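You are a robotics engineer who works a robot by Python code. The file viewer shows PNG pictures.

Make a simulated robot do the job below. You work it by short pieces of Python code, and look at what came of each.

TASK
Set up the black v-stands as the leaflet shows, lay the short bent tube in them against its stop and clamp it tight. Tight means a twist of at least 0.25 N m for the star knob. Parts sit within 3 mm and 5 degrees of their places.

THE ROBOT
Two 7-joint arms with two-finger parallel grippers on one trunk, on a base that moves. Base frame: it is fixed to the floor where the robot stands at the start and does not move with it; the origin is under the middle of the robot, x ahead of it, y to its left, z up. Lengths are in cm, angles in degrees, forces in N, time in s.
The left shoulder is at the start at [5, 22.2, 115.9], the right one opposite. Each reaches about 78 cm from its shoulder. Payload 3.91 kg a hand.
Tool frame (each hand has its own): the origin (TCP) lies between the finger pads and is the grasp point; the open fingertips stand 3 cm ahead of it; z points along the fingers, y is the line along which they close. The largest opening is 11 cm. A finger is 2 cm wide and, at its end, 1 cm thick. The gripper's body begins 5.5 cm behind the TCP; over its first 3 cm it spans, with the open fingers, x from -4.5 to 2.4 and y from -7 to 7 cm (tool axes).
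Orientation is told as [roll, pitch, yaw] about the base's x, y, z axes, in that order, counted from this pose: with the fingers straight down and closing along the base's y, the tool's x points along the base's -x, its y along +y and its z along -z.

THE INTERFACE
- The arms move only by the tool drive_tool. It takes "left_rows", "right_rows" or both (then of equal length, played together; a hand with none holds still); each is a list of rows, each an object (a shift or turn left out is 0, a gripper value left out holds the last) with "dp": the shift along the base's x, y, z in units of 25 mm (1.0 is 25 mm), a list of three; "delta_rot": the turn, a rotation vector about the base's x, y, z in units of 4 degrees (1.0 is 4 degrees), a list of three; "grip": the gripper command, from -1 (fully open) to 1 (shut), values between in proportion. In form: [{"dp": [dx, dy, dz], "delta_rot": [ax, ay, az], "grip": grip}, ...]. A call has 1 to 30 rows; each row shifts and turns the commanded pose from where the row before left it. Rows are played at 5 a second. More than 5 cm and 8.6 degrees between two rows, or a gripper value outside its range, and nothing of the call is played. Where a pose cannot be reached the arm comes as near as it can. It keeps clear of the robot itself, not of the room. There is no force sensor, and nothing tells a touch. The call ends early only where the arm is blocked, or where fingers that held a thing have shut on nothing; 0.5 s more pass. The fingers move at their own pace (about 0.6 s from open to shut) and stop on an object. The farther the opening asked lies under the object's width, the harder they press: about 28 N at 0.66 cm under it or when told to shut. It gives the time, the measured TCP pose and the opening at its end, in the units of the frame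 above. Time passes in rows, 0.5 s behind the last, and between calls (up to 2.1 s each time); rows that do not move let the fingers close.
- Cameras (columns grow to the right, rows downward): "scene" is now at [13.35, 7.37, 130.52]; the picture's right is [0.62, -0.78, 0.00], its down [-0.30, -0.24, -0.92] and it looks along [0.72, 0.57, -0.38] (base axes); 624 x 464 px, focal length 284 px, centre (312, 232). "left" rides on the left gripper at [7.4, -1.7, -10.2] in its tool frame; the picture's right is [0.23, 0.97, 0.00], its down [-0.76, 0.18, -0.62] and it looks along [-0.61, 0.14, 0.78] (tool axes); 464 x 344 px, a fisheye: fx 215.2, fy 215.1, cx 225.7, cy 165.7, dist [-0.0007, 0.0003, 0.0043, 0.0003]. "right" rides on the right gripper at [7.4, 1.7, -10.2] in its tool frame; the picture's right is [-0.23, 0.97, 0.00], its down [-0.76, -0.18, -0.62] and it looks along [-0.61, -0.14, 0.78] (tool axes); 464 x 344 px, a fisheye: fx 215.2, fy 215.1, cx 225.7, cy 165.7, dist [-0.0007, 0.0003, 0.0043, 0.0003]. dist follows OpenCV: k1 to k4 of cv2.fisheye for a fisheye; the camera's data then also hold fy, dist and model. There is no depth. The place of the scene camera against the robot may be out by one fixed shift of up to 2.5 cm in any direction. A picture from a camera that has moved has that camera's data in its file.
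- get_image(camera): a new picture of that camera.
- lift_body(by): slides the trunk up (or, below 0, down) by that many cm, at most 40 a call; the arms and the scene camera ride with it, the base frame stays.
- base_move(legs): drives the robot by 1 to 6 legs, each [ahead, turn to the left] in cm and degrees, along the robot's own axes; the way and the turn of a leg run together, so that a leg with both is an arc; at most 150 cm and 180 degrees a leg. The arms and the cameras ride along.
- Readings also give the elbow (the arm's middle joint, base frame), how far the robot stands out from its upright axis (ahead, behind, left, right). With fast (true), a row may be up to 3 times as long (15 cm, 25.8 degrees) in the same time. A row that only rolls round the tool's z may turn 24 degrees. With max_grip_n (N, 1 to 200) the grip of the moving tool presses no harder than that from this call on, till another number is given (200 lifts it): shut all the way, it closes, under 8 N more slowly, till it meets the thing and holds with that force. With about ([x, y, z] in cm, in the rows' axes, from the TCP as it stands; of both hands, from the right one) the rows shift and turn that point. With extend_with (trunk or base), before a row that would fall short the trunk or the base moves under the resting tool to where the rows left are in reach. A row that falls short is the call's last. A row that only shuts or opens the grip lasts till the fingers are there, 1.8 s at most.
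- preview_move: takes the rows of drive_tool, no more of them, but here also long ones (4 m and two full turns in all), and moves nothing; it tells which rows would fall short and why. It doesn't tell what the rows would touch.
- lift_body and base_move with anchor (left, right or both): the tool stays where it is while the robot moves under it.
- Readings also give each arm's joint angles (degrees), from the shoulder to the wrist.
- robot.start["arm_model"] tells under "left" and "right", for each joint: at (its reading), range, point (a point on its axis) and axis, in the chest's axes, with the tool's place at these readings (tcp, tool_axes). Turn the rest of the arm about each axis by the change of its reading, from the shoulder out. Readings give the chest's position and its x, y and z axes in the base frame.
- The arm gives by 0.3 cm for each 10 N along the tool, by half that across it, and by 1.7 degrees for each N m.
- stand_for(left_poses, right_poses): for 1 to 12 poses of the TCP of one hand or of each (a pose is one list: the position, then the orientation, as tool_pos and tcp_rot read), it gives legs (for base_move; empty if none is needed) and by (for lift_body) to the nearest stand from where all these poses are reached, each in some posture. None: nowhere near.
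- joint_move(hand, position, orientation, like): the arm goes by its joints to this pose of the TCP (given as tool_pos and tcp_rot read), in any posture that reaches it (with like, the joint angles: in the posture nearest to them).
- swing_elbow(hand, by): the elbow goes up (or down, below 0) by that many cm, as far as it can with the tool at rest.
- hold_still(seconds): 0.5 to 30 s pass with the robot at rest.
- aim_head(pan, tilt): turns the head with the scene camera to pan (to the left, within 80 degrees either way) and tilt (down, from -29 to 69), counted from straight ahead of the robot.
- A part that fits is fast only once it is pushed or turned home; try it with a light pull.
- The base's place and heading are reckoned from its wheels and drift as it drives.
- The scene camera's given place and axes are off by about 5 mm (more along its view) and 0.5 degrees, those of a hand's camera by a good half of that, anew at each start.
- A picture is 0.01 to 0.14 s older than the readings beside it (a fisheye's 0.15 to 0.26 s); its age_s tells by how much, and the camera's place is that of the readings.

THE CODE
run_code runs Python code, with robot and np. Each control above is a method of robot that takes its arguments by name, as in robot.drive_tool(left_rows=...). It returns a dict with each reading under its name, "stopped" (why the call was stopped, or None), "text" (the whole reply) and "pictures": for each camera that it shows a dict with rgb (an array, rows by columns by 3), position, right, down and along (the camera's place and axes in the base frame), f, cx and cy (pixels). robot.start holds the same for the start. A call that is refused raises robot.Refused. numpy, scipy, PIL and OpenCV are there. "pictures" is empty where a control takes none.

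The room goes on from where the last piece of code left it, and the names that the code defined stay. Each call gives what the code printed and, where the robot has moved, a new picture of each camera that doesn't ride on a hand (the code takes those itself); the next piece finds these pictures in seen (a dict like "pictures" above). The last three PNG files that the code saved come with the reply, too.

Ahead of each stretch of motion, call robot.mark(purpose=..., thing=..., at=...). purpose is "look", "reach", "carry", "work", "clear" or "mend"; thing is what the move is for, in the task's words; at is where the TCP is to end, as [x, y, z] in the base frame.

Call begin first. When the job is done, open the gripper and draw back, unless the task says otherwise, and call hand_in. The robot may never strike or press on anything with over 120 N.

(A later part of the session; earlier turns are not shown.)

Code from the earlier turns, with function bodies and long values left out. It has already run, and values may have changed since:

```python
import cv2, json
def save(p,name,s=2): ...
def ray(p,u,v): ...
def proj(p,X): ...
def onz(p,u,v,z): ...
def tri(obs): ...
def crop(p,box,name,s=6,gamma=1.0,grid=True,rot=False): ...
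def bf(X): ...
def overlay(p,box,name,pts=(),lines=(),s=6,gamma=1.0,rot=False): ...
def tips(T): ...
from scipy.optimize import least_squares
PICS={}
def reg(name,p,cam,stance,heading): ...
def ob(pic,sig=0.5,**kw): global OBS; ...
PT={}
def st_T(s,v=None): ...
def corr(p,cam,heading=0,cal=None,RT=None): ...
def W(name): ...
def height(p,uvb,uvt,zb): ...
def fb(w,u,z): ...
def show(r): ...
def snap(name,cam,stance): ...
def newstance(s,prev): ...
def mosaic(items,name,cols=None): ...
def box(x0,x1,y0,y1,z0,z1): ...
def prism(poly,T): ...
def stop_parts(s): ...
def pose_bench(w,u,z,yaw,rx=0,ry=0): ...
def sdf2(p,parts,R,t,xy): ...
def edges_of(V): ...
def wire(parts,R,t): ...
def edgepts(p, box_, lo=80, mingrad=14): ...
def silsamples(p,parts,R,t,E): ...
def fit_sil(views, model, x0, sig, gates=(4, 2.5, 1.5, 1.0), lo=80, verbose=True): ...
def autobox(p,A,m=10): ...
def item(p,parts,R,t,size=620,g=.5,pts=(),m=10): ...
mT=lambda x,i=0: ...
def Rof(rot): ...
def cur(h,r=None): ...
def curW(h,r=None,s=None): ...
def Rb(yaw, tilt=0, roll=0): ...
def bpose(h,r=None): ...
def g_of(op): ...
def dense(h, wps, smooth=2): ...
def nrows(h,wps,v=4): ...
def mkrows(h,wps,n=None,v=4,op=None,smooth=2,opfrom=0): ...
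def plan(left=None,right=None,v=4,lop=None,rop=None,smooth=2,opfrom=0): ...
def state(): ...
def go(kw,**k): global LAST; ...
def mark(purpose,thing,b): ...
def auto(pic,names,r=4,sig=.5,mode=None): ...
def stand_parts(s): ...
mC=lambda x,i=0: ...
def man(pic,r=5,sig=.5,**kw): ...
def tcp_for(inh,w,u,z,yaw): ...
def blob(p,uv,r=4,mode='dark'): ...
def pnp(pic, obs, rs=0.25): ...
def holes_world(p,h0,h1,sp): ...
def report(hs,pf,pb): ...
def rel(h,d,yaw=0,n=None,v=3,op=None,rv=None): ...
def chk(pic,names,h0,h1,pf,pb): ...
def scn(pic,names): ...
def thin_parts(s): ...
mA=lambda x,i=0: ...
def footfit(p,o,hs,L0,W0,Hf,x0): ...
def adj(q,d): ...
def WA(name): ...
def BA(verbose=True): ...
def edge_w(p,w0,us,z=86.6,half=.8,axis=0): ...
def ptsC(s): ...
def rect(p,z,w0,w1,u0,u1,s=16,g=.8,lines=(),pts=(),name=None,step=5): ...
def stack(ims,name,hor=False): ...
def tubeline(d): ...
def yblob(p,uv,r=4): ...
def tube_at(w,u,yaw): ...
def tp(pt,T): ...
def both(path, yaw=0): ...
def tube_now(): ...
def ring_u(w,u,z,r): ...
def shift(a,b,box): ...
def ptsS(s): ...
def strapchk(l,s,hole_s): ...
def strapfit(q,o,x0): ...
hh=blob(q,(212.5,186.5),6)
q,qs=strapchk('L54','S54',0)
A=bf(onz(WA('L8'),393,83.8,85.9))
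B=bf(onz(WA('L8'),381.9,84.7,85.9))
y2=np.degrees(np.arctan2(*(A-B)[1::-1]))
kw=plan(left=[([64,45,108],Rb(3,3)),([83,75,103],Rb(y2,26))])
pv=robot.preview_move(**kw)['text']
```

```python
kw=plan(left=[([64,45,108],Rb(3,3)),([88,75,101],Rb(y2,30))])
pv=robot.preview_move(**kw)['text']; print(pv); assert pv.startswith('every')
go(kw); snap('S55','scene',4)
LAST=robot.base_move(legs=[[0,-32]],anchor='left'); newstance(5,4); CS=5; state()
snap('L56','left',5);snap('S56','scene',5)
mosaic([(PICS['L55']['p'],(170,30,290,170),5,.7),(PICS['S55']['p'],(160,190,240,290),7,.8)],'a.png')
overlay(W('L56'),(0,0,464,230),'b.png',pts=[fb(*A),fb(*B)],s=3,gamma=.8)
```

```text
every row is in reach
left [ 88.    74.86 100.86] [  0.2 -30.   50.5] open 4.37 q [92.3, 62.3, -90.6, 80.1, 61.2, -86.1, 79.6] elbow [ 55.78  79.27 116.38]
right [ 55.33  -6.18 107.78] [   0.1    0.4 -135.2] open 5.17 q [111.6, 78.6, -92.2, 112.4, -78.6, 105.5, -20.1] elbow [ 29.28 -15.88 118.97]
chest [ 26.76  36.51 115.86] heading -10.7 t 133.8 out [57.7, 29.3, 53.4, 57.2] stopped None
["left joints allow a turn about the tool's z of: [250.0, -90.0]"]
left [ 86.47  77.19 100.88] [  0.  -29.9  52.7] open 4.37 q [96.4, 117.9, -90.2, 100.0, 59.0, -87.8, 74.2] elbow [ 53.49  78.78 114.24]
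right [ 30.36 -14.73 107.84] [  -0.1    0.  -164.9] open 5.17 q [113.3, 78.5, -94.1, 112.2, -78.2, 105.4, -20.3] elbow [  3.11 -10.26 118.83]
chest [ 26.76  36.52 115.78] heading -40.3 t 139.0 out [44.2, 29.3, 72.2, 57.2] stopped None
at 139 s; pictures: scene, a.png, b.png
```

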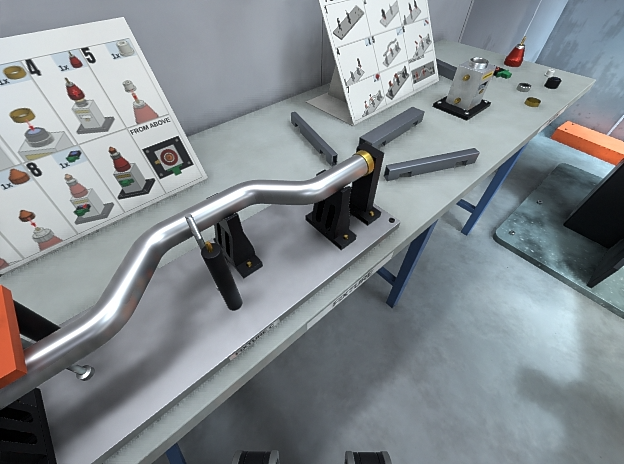

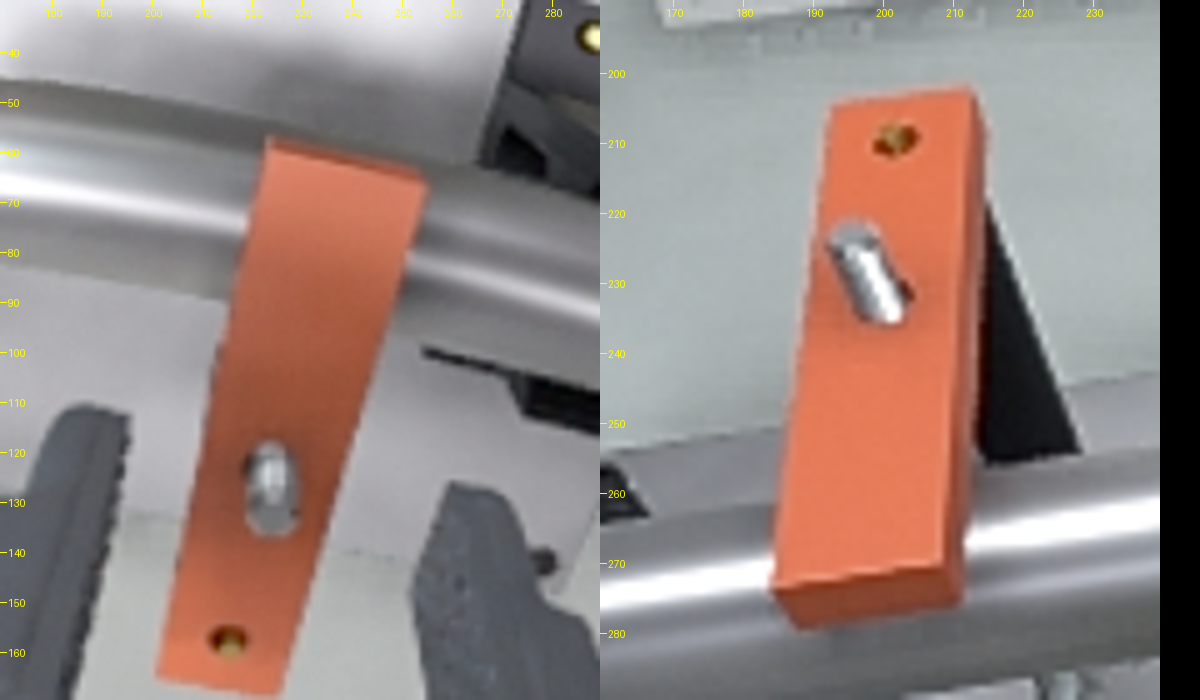

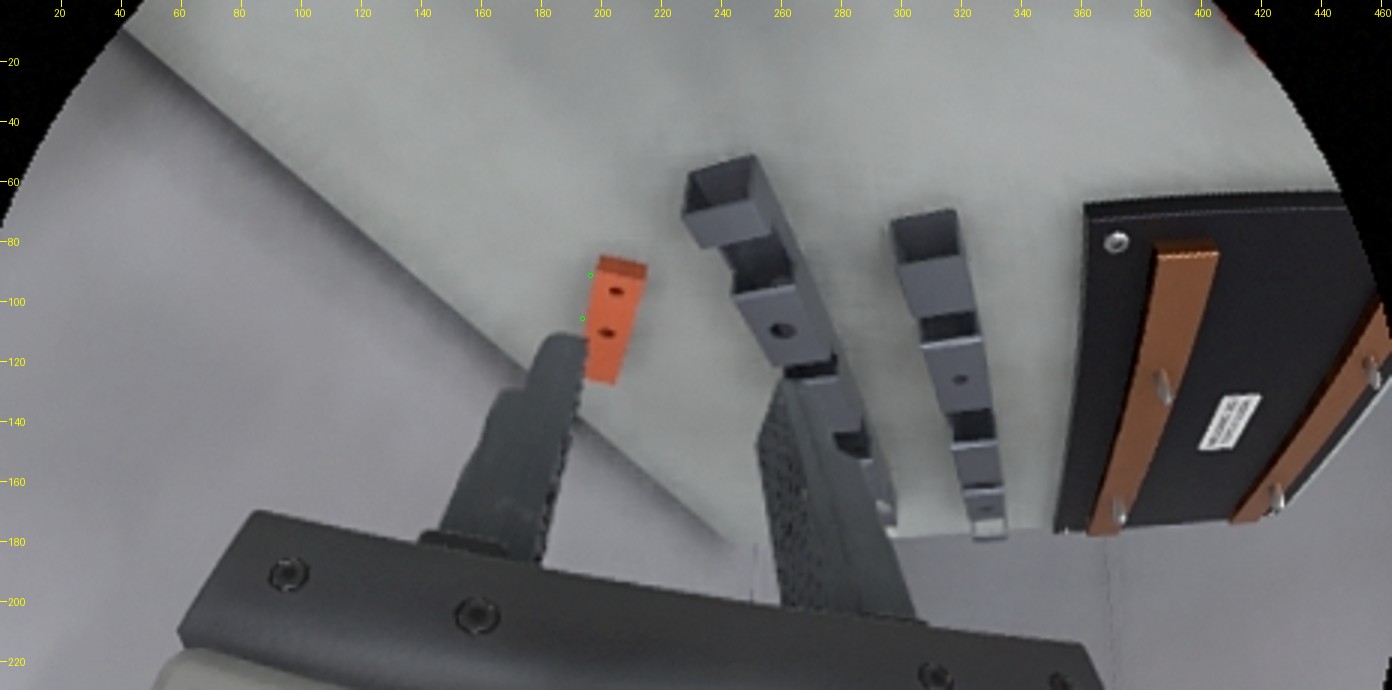

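```python
p=PICS['S56']['p']; man('S56',r=5,bFR=(391.5,220)); ob('S56',t2f=yblob(p,(249,265)),t3f=yblob(p,(346,237)),t4f=yblob(p,(371,213)),sig=.7); ob('S56',nut1=(85.5,373),sig=1)
BA(); state()
q=W('L56'); A=bf(onz(q,*blob(q,(201.5,110.5),4),85.85));B=bf(onz(q,*blob(q,(204.7,96.5),4),85.85)); y2=np.degrees(np.arctan2(*(A-B)[1::-1])); print(A,B,y2,np.linalg.norm(A-B))
assert abs(A[0]-99.3)<1.2 and abs(A[1]-88)<1.2
R2=Rb(y2,30); dirn=np.r_[(A-B)[:2]/np.linalg.norm((A-B)[:2]),0]
tipc=np.r_[A[:2],85.35]+dirn*.45   # centre of the finger ends
g2=tipc-3*bf(R2[:,2]); print(g2)
kw=plan(left=[(g2+[-2,-2,6],R2),(g2+[0,0,0],R2)]); print(robot.preview_move(**kw)['text'])
kw=plan(left=[(g2+[-2,-2,6],R2),(g2+[-.2,-.2,1.8],R2)],v=3); kw['left_rows'].append({})
pv=robot.preview_move(**kw)['text']; print(pv); assert pv.startswith('every')
go(kw); snap('L57','left',5)
overlay(W('L57'),(100,20,380,220),'b.png',pts=[fb(*A),fb(*B)],s=4,gamma=.8)
```

```text
bFR [391.35 219.91]; 
cost 52.1 {'scene': array([ 0.14,  0.19, -0.78,  0.53, -0.29, -0.22,  0.62, -0.39, -1.35]), 'left': array([ 0.07,  0.09, -0.03, -0.24, -0.07, -0.11]), 'right': array([ 0.06,  0.04, -0.17, -0.07,  0.23, -0.17])} {0: array([0., 0., 0.]), 1: array([-0.1 ,  0.14, -0.32]), 2: array([ 1.01, -0.14, -0.27]), 3: array([ 1.  ,  0.09, -0.3 ]), 4: array([ 0.75, -0.18,  0.21]), 5: array([ 1.13, -0.05, -0.46])}
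left [ 87.33  76.56 100.88] [ -0.   -29.9   52.04] open 4.37 q [96.4, 117.9, -90.2, 100.0, 59.0, -87.8, 74.2] elbow [ 54.37  78.53 114.24]
right [ 30.16 -14.71 107.84] [  -0.1    -0.   -165.56] open 5.17 q [113.3, 78.5, -94.1, 112.2, -78.2, 105.4, -20.3] elbow [  2.97  -9.92 118.83]
chest [ 27.16  36.58 115.78] heading -41.0 t 139.0 out [44.2, 29.3, 72.2, 57.2] stopped None
[99.78 88.96 85.85] [97.44 86.08 85.85] 50.919371973816645 3.7095984045185606
[99.12 88.14 87.95]
every row is in reach
every row is in reach
left [99.01 87.8  89.67] [  0.1  -30.3   51.04] open 4.37 q [85.4, 87.3, -121.1, 33.8, 98.3, -47.3, 45.4] elbow [ 66.76  70.32 114.43]
right [ 30.13 -14.7  107.85] [  -0.1     0.2  -165.66] open 5.17 q [113.3, 78.5, -94.1, 112.2, -78.2, 105.4, -20.3] elbow [  2.94  -9.85 118.76]
chest [ 27.16  36.58 115.78] heading -41.0 t 141.2 out [44.2, 29.3, 88.4, 57.2] stopped None
["left joints allow a turn about the tool's z of: [210.0, -120.0]"]
at 141 s; pictures: scene, b.png
```

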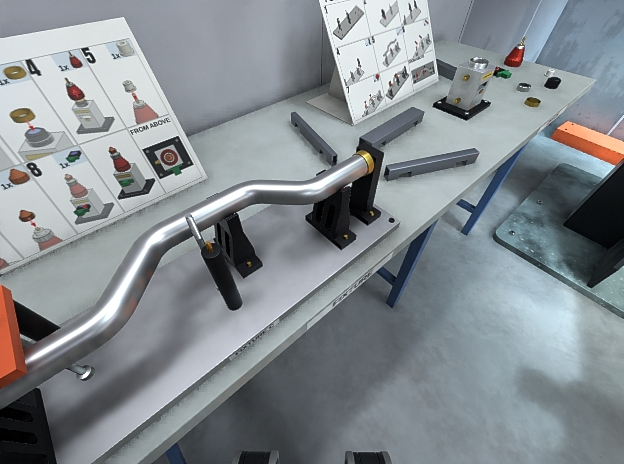

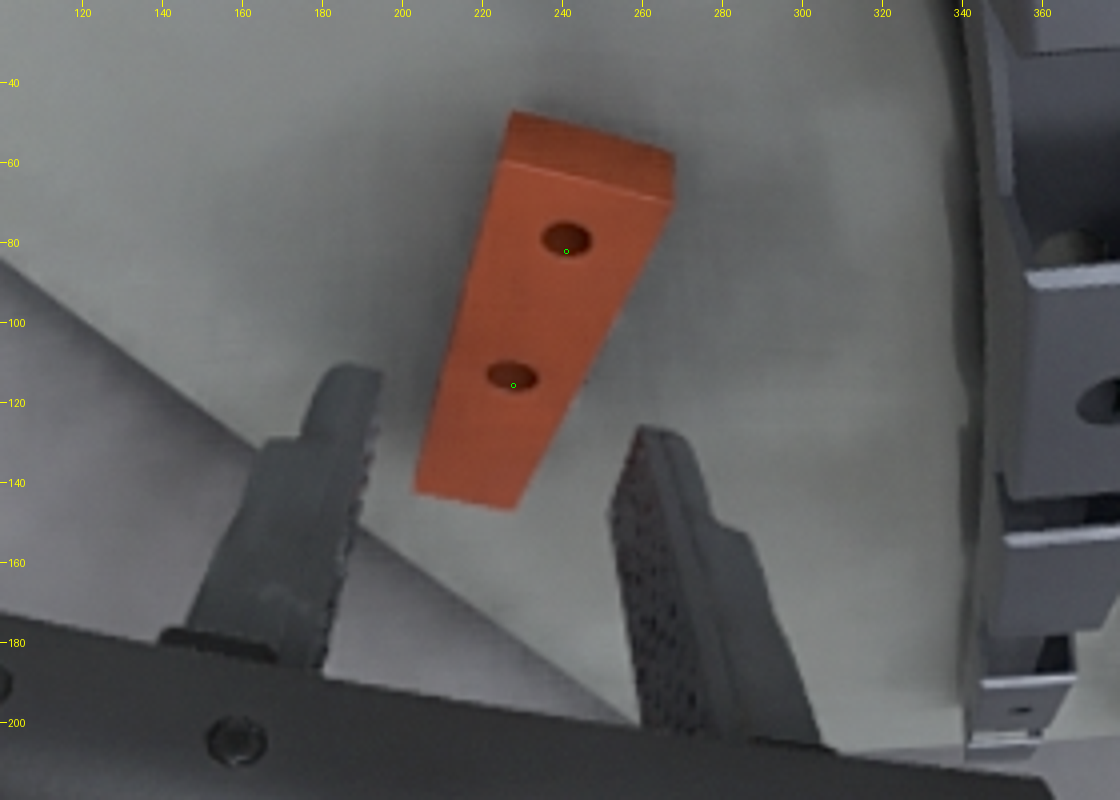

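```python
x57=strapfit(W('L57'),dict(e0=(268.25,70.75),e1=(224.75,59.5),n0=(228.5,147.25),n1=(203,142),s=(227.5,113.5),h=(241.25,79.5)),[*A,y2+180,0,0])
l0=bpose('left')[0]; Mz=bf(curW('left')[1][:,2]); tip=l0+3*Mz
ztop=x57[2]-.1
want=np.r_[x57[:2],ztop-1.2+.55]+dirn*.65; d=want-tip; dy=x57[3]-180-bpose('left')[1][2]; print(tip,want,d,dy)
assert np.abs(d[:2]).max()<.8 and -2.4<d[2]<-1 and abs(dy)<3
go({'left_rows':rel('left',d,dy,n=3)+[{}]+[{'grip':1}]})
snap('L58','left',5)
assert 2<LAST['left_opening']<2.7
mark('carry','clamp strap',[61,23.55,102])
l0=bpose('left')[0]
kw=plan(left=[(l0+[-.3,-.3,4],None),(l0+[-3,-3.5,11],None),([82,68,109],Rb(35,30))]); go(kw)
snap('L59','left',5)
mosaic([(PICS[n]['p'],(160,40,310,200),4,.7) for n in('L58','L59')],'a.png')
```

```text
strap [ 99.58  88.55  85.95 230.68  -0.04   0.06] 0.81
[99.96 88.98 87.08] [99.99 89.05 85.2 ] [ 0.03  0.07 -1.88] -0.36255234388158897
left [98.93 88.11 88.03] [  0.2  -30.5   50.74] open 2.35 q [78.5, 84.7, -123.0, 30.2, 108.4, -43.6, 42.2] elbow [ 67.87  69.63 113.62]
right [ 30.01 -14.64 107.9 ] [  -0.1     0.2  -165.66] open 5.17 q [113.3, 78.5, -94.1, 112.2, -78.2, 105.4, -20.3] elbow [  2.94  -9.85 118.76]
chest [ 27.1   36.55 115.78] heading -41.0 t 142.9 out [44.1, 29.3, 88.5, 57.2] stopped None
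["left joints allow a turn about the tool's z of: [210.0, -130.0]"]
left [ 81.84  68.2  108.8 ] [ -0.2  -29.9   35.14] open 2.35 q [97.3, 121.2, -74.4, 120.2, 68.5, -101.1, 67.9] elbow [ 52.49  78.8  114.86]
right [ 30.15 -14.56 107.87] [  -0.1     0.1  -165.66] open 5.17 q [113.0, 78.7, -94.3, 112.5, -78.4, 105.0, -20.3] elbow [  2.83  -9.75 119.41]
chest [ 27.16  36.43 116.03] heading -41.0 t 145.4 out [44.2, 29.3, 62.6, 57.2] stopped None
["left joints allow a turn about the tool's z of: [240.0, -110.0]"]
at 145 s; pictures: scene, a.png
```

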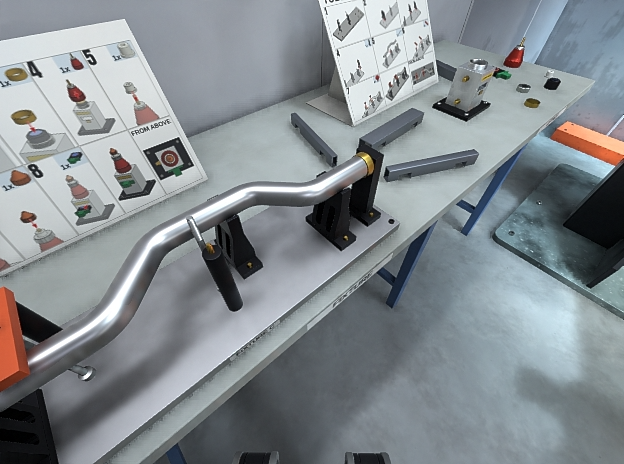

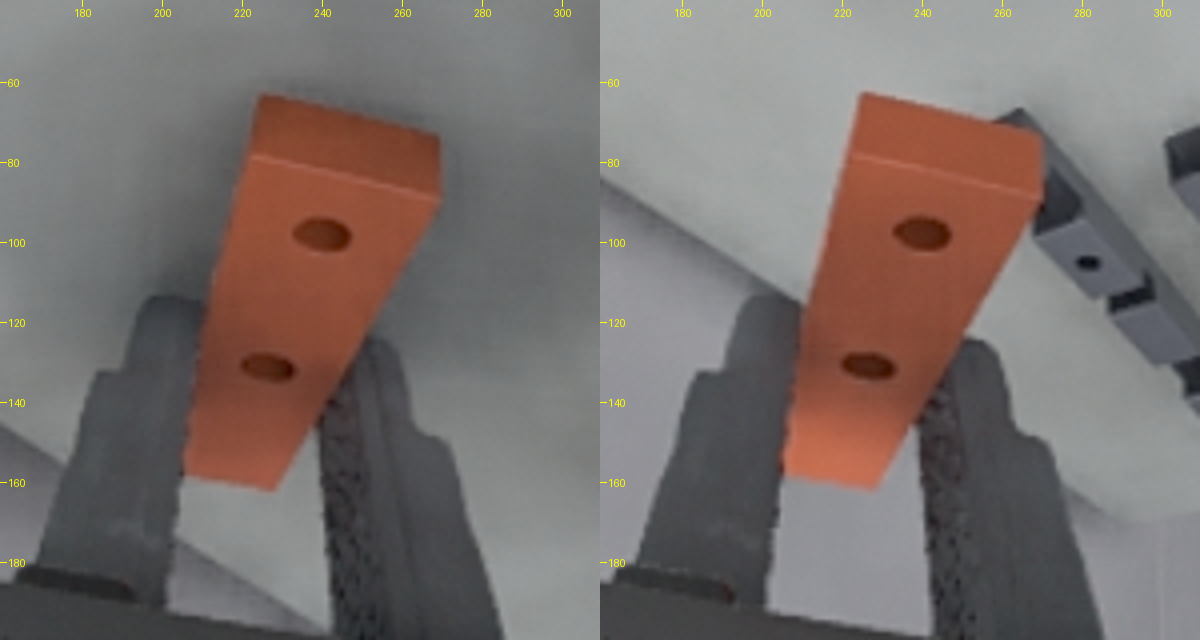

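```python
LAST=robot.base_move(legs=[[0,30]],anchor='left'); newstance(6,4); CS=6; state()
snap('S60','scene',6); snap('R60','right',6)
overlay(W('S60'),(100,180,600,400),'a.png',pts=[PT[n] for n in('bFL','bFR','t1f','t2f','t3f','t4f','st1','st2','h2')],s=3)
```

```text
left [ 81.83  67.34 108.92] [ -0.4  -29.6   34.11] open 2.35 q [92.8, 69.0, -75.2, 103.8, 65.5, -100.0, 74.5] elbow [ 53.79  81.13 116.89]
right [ 54.46  -6.72 107.93] [  -0.1    -0.1  -136.49] open 5.17 q [112.6, 78.4, -93.2, 112.3, -78.3, 105.7, -20.0] elbow [ 28.3  -15.94 118.65]
chest [ 26.74  36.61 115.83] heading -11.9 t 150.3 out [51.2, 29.3, 55.8, 57.1] stopped None
at 150 s; pictures: scene, a.png
```

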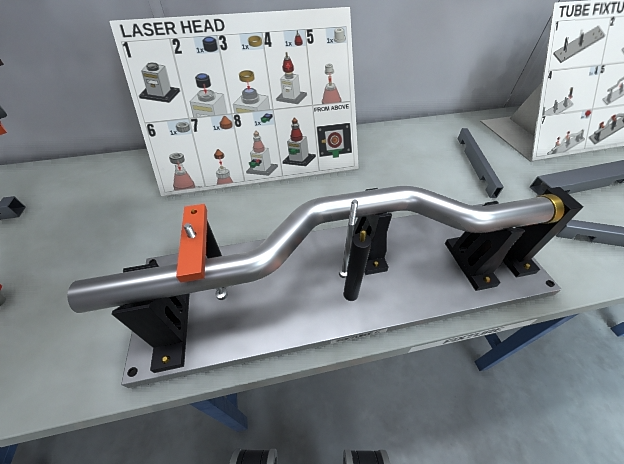

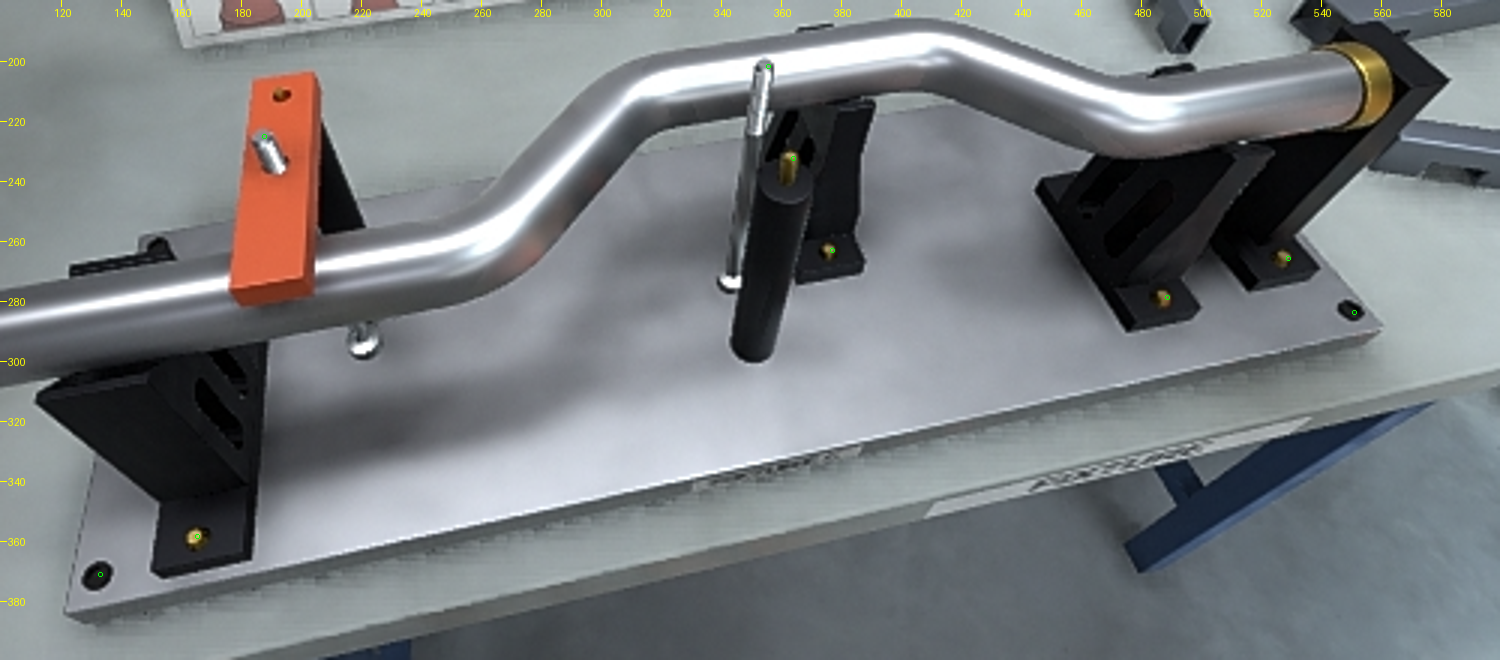

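```python
p=PICS['S60']['p']; man('S60',r=6,bFL=(132,371),bFR=(549.5,283)); ob('S60',t1f=yblob(p,(164.5,358.5)),t2f=yblob(p,(375.5,263)),t3f=yblob(p,(487,278.5)),t4f=yblob(p,(527,265.5)),st2=(354,201.3),st1=(187,225.3),sig=.7)
BA()
oS2=dict(e1=(221.75,78.25),e0=(270.25,89.5),h=(240,97.75),s=(226.25,130.75),n1=(204.75,158),n0=(228.75,162.25))
x59=strapfit(W('L59'),oS2,[83,69,106.5,215,0,0]); R,t=pose_bench(*x59); p,M=curW('left',PICS['L59']['r'],5); inS=(M.T@R,M.T@(t-p)); print(inS)
s2=bf(PT['st2']); h2=bf(PT['h2']); ys=np.degrees(np.arctan2(*(h2-s2)[1::-1])); print(s2,h2,ys)
b,M=tcp_for(inS,s2[0]-.1,s2[1],104.2,180.1); print(b)
mark('carry','clamp strap',b-[0,0,3.9])
kw=plan(left=[([70,42,111],Rb(15,30)),(b+[.5,2,2.5],M),(b,M)],right=[([58,0,110],Rb(160,15)),([61.5,11,106],Rb(90,40))],rop=10)
for h in kw: kw[h]+=[{},{}]
pv=robot.preview_move(**kw)['text']; print(pv); assert pv.startswith('every')
go(kw); snap('L61','left',6);snap('S61','scene',6);snap('R61','right',6)
mosaic([(W('L61'),(160,0,310,200),4,.7,dict(pts=[PT['st2'],PT['h2']])),(W('R61'),(150,80,320,210),6,.7,dict(pts=[PT['st2'],PT['h2'],PT['st1']]))],'a.png')
x61=strapfit(W('L61'),oS2,[62,23.5,104,180,0,0])
```

```text
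bFL [131.99 371.56]; bFR [549.74 283.04]; 
cost 53.9 {'scene': array([ 0.14,  0.2 , -0.79,  0.55, -0.29, -0.22,  0.61, -0.4 , -1.35]), 'left': array([ 0.08,  0.09, -0.04, -0.24, -0.08, -0.11]), 'right': array([ 0.06,  0.05, -0.17, -0.07,  0.23, -0.17])} {0: array([0., 0., 0.]), 1: array([-0.1 ,  0.13, -0.32]), 2: array([ 1.01, -0.13, -0.27]), 3: array([ 1.  ,  0.09, -0.3 ]), 4: array([ 0.75, -0.19,  0.2 ]), 5: array([ 1.13, -0.04, -0.47]), 6: array([ 0.72, -0.23,  0.07])}
strap [ 82.32  68.65 106.73 215.93   0.03  -0.09] 35.21
(array([[ 0.87, -0.01, -0.5 ],
       [-0.02, -1.  , -0.  ],
       [-0.5 ,  0.01, -0.87]]), array([0.48, 0.11, 2.12]))
[ 62.02  23.57 101.81] [ 58.4   23.59 100.62] 179.664973322097
[ 61.28  23.47 106.27]
every row is in reach
left [ 61.22  23.38 106.09] [  0.1  -29.9   -0.83] open 2.35 q [108.9, 1.0, -91.4, 108.0, 81.2, -97.1, 116.8] elbow [ 63.57  50.16 125.4 ]
right [ 61.4   11.18 105.93] [  0.1  -39.9   89.97] open 10.01 q [105.5, 63.4, -100.1, 107.6, -47.1, 71.7, 116.3] elbow [ 35.74 -14.47 119.45]
chest [ 26.68  36.57 115.83] heading -12.0 t 154.6 out [47.0, 29.3, 29.3, 54.5] stopped None
["left joints allow a turn about the tool's z of: [290.0, -60.0]", "right joints allow a turn about the tool's z of: [60.0, -300.0]"]
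strap [ 62.03  23.4  104.   180.07  -0.01  -0.14] 35.16
at 155 s; pictures: scene
```

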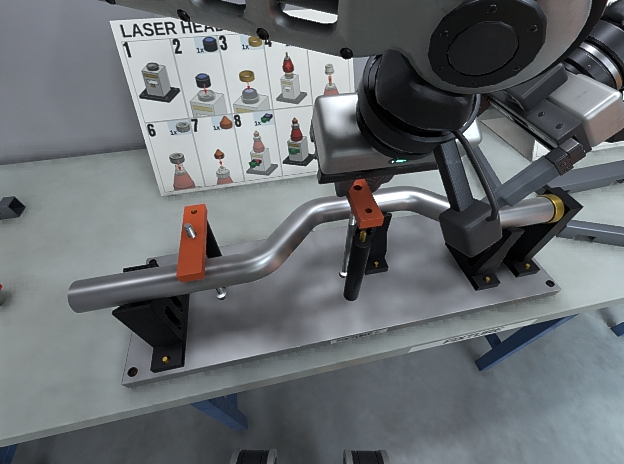

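```python
R,t=pose_bench(*x61); P=ptsS([5.18,4.79,2.4]); print({k:proj(W('L61'),R@P[k]+t)-v for k,v in oS2.items()})
overlay(W('L61'),(180,10,300,180),'l.png',pts=[PT['st2'],PT['h2']]+[R@P[k]+t for k in P],s=6,gamma=.7)
overlay(W('R61'),(170,110,310,210),'r.png',pts=[PT['st2'],PT['h2'],PT['st1']]+[R@P[k]+t for k in P],s=9,gamma=.7)
overlay(W('S61'),(330,165,400,255),'s.png',pts=[PT['st2'],PT['h2']]+[R@P[k]+t for k in P],s=11,gamma=.7)
```

```text
{'e1': array([-0.03, -0.16]), 'e0': array([-0.72, -0.26]), 'h': array([0.3 , 0.38]), 's': array([1.2 , 0.41]), 'n1': array([-1.69, -0.44]), 'n0': array([0.92, 0.06])}
at 155 s; pictures: l.png, r.png, s.png
```

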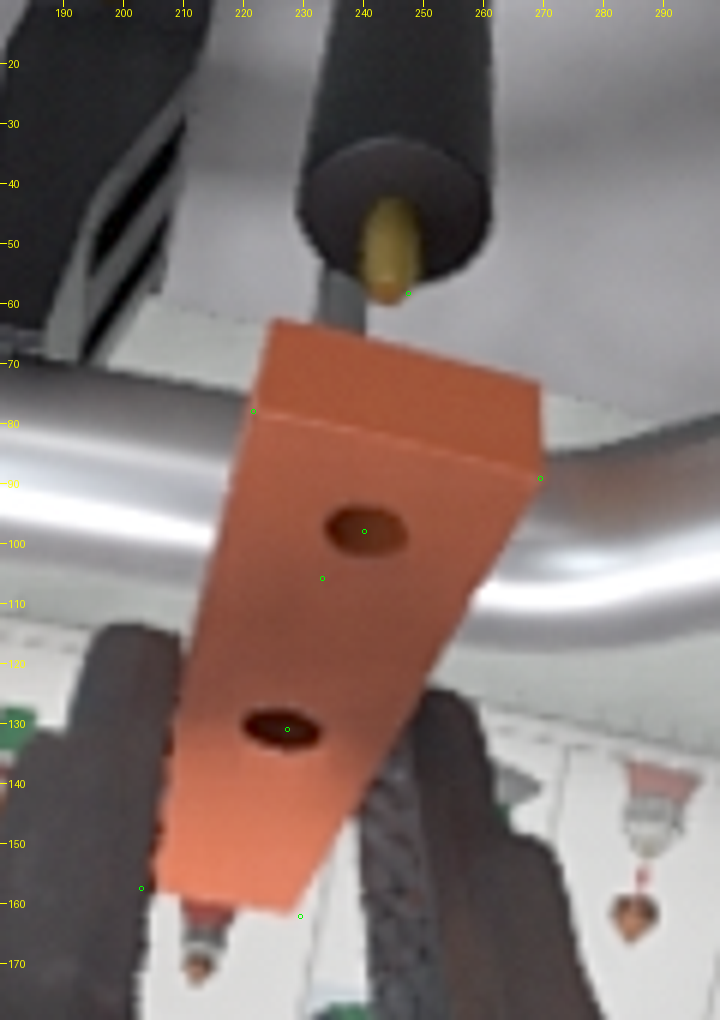

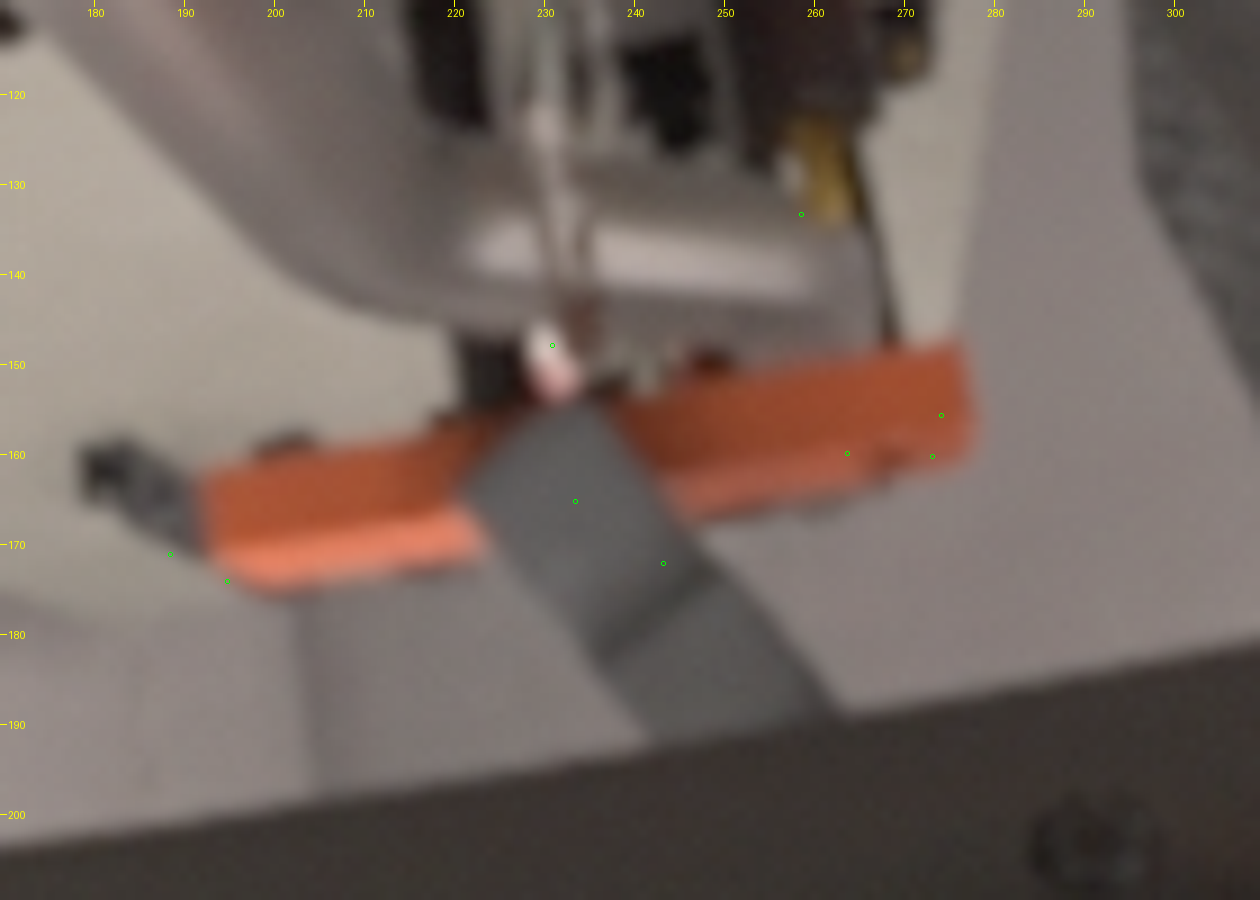

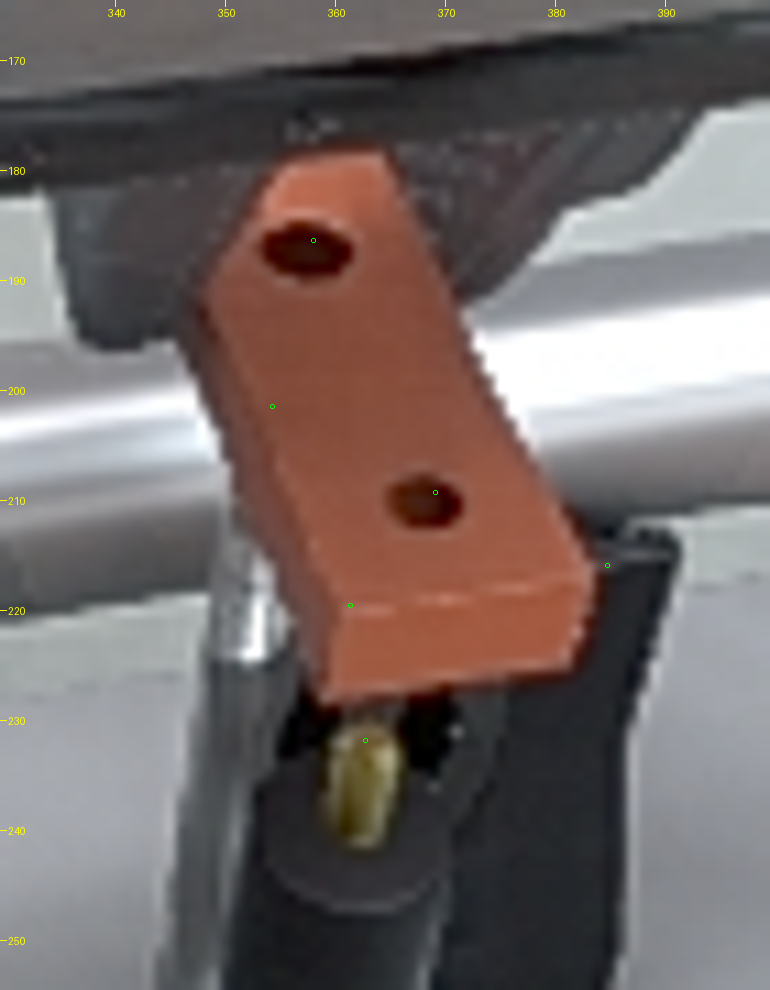

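```python
PS=ptsS([5.18,4.79,2.4]); PS.update(n1b=(-5.18,1.2,-1.17),e1b=(4.79,1.2,-1.17),e0b=(4.79,-1.2,-1.17))
PT['post2']=np.r_[PT['h2'][:2],99.15]
def joint(views,x0,P=PS):
    def f(x):
        R,t=pose_bench(*x[:6]); r=[]
        for i,(p,om,of,sg) in enumerate(views):
            q=adj(p,np.r_[x[7+3*i:10+3*i],0,0,0])
            r+=[(proj(q,R@P[k]*x[6]+t)-v)/sg for k,v in om.items()]+[(proj(q,PT[k])-v)/sg for k,v in of.items()]
        return np.r_[np.ravel(r),x[4]/.3,x[5]/1,(x[6]-1)/.015,x[7:]/.2]
    s=least_squares(f,np.r_[x0,1,np.zeros(3*len(views))]); print(s.x,round(s.cost,1),'sd',np.sqrt(np.diag(np.linalg.inv(s.jac.T@s.jac)))[:4]); return s.x
oS2.pop('n1',None); oS2.update(e1b=(225,62.2),e0b=(269.7,73.2))
vL=(W('L61'),oS2,dict(h2=(243.8,58.3),post2=(245.3,44.4)),.4)
vR=(W('R61'),dict(n1b=(191.8,162),e1b=(276.3,146.9),n1=(193,170.7),e1=(277.8,156),h=(267.5,160)),dict(h2=(262,134.3),st2=(233.9,148.7)),.5)
vS=(scn('S61',['bFL','bFR']),dict(s=(357.4,187.2),h=(368.1,210.1),e0=(360.7,220),e1=(383.6,217)),dict(h2=(362.7,232)),.4)
x=joint([vL,vR,vS],x61); print('stud',s2,'need',s2[:2]-x[:2],ys-x[3])
```

```text
pnp S61 [ 0.02 -0.    0.02  0.   -0.01 -0.01] res [-0. -0.  0.  0.]
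[ 61.93  23.56 103.98 179.43  -0.05  -0.4    0.99   0.     0.23  -0.11
   0.36   0.    -0.11   0.     0.06  -0.05] 13.0 sd [0.04 0.02 0.04 0.18]
stud [ 62.02  23.57 101.81] need [0.09 0.02] 0.23505237826586267
at 155 s; pictures: none, as the robot has not moved
```

```python
go({'left_rows':rel('left',[.09,.02,-.6],.2)+rel('left',[0,0,-.9],n=3)+[{},{}]})
snap('L62','left',6);snap('S62','scene',6);snap('R62','right',6)
def track(a,b,o,r=7):
    out={}
    for k,v in o.items():
        A=PICS[a]['p']['rgb'].astype(np.float32);B=PICS[b]['p']['rgb'].astype(np.float32)
        T=cv2.getRectSubPix(A,(2*r+1,2*r+1),tuple(map(float,v))); S=cv2.getRectSubPix(B,(2*r+61,2*r+61),tuple(map(float,v)))
        m=cv2.matchTemplate(S,T,cv2.TM_SQDIFF); j,i=np.unravel_index(np.argmin(m[1:-1,1:-1]),(59,59)); j+=1;i+=1
        sub=lambda a,b,c:.5*(a-c)/(a-2*b+c)
        out[k]=np.round(np.array(v)+[i-30+sub(*m[j,i-1:i+2]),j-30+sub(*m[j-1:j+2,i])],2)
    return out
mosaic([(W('L62'),(180,10,300,180),4,.7),(W('R62'),(180,100,290,190),6,.7),(W('S62'),(330,165,400,255),7,.7)],'m.png')
print(track('S61','S62',dict(s=(357.4,187.2),h=(368.1,210.1)),5))
```

```text
left [ 61.41  23.4  104.64] [  0.2  -29.8   -0.83] open 2.35 q [107.4, 0.8, -93.1, 108.3, 79.4, -96.1, 117.5] elbow [ 63.63  49.84 124.5 ]
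right [ 61.39  11.16 105.95] [  0.2  -39.8   90.17] open 10.01 q [105.5, 63.3, -100.1, 107.6, -47.1, 71.8, 116.2] elbow [ 35.74 -14.47 119.45]
chest [ 26.68  36.56 115.83] heading -12.0 t 155.9 out [47.0, 29.3, 29.3, 54.5] stopped None
["left joints allow a turn about the tool's z of: [290.0, -60.0]"]
{'s': array([355.83, 196.78]), 'h': array([365.47, 219.08])}
at 156 s; pictures: scene, m.png
```

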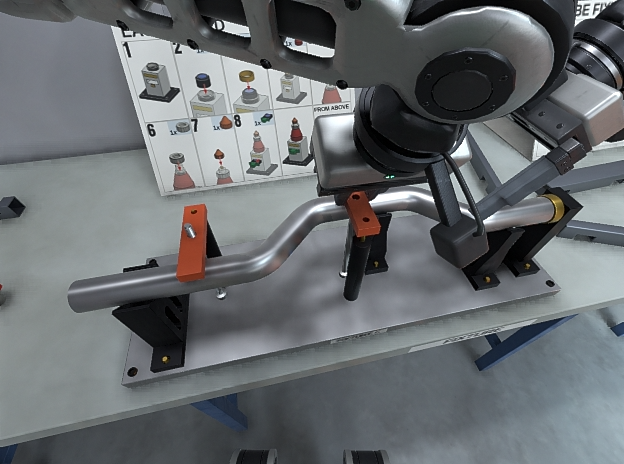

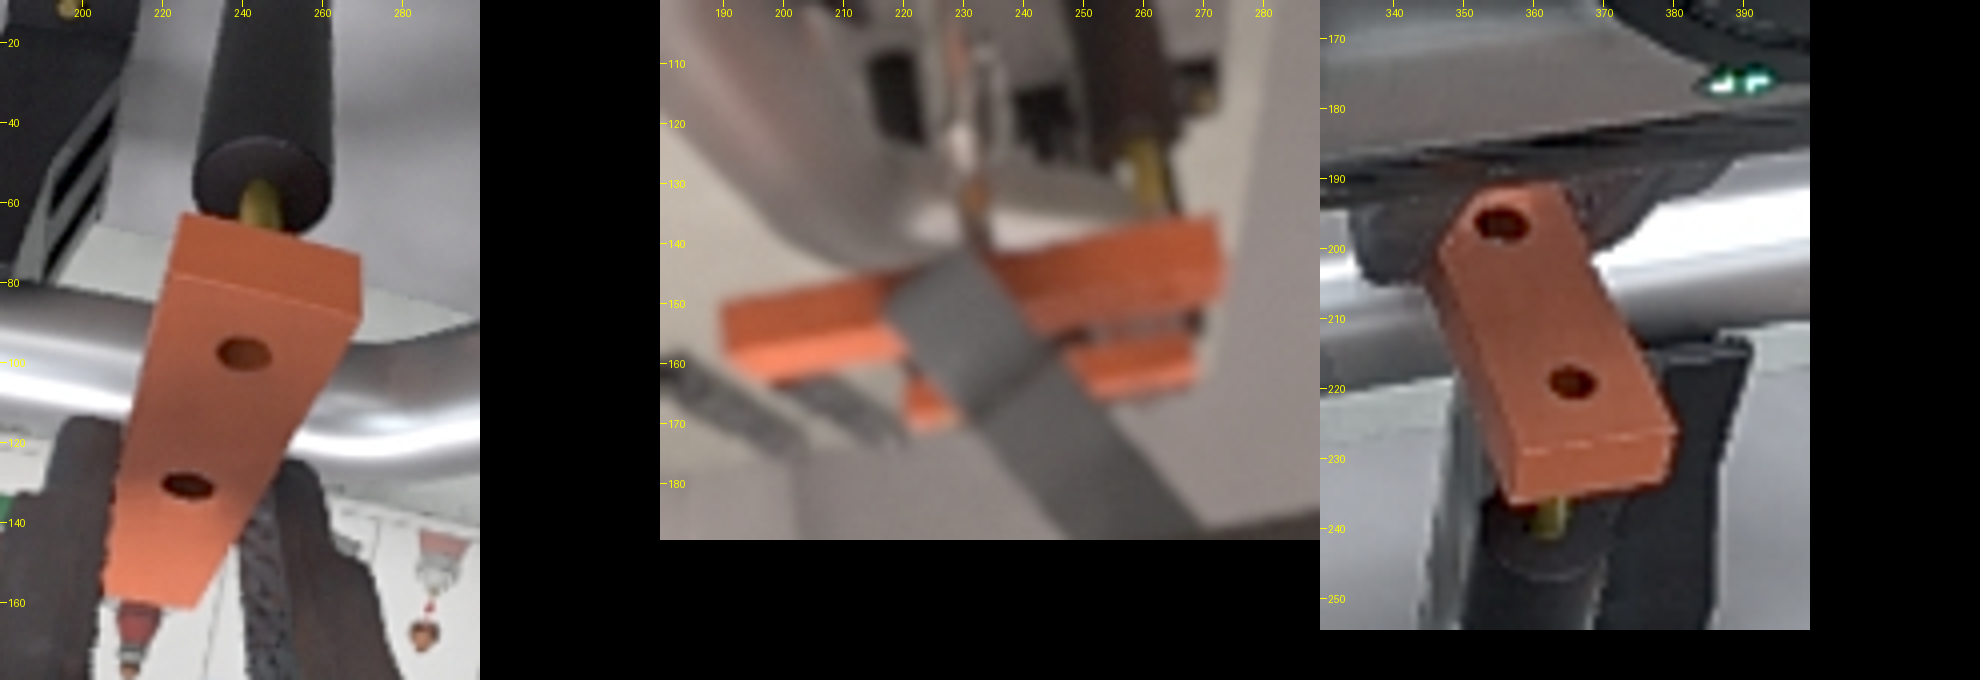

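```python
go({'left_rows':rel('left',[0,0,-1.4],n=4)+[{}]})
assert bpose('left')[0][2]<103.55
go({'left_rows':rel('left',[0,0,-1.1],n=3)+[{}]})
snap('L63','left',6);snap('S63','scene',6);snap('R63','right',6)
mosaic([(W('L63'),(180,10,300,180),4,.7),(W('R63'),(180,90,290,180),6,.7),(W('S63'),(330,175,400,265),7,.7)],'m.png')
mosaic([(WA('S8'),(80,225,165,300),8,.8),(W('L45'),(290,0,400,120),6,.8)],'k.png')
```

```text
left [ 61.42  23.37 103.22] [  0.2  -29.6   -1.03] open 2.35 q [106.0, 0.7, -94.5, 108.8, 77.7, -95.2, 118.4] elbow [ 63.65  49.68 124.08]
right [ 61.36  11.16 105.96] [  0.2  -39.8   90.17] open 10.01 q [105.5, 63.3, -100.1, 107.6, -47.1, 71.8, 116.2] elbow [ 35.74 -14.47 119.45]
chest [ 26.64  36.57 115.83] heading -12.0 t 157.1 out [47.0, 29.3, 29.3, 54.5] stopped None
["left joints allow a turn about the tool's z of: [290.0, -60.0]"]
left [ 61.29  23.58 102.65] [  0.   -30.5   -0.83] open 2.35 q [105.3, 0.5, -95.5, 109.4, 76.3, -94.9, 119.5] elbow [ 63.85  49.32 123.4 ]
right [ 61.34  11.15 105.98] [  0.2  -39.8   90.17] open 10.01 q [105.5, 63.3, -100.1, 107.6, -47.1, 71.7, 116.2] elbow [ 35.74 -14.47 119.45]
chest [ 26.66  36.4  115.83] heading -12.0 t 158.0 out [46.9, 29.3, 29.3, 54.5] stopped None
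["left joints allow a turn about the tool's z of: [290.0, -60.0]"]
at 158 s; pictures: scene, m.png, k.png
```

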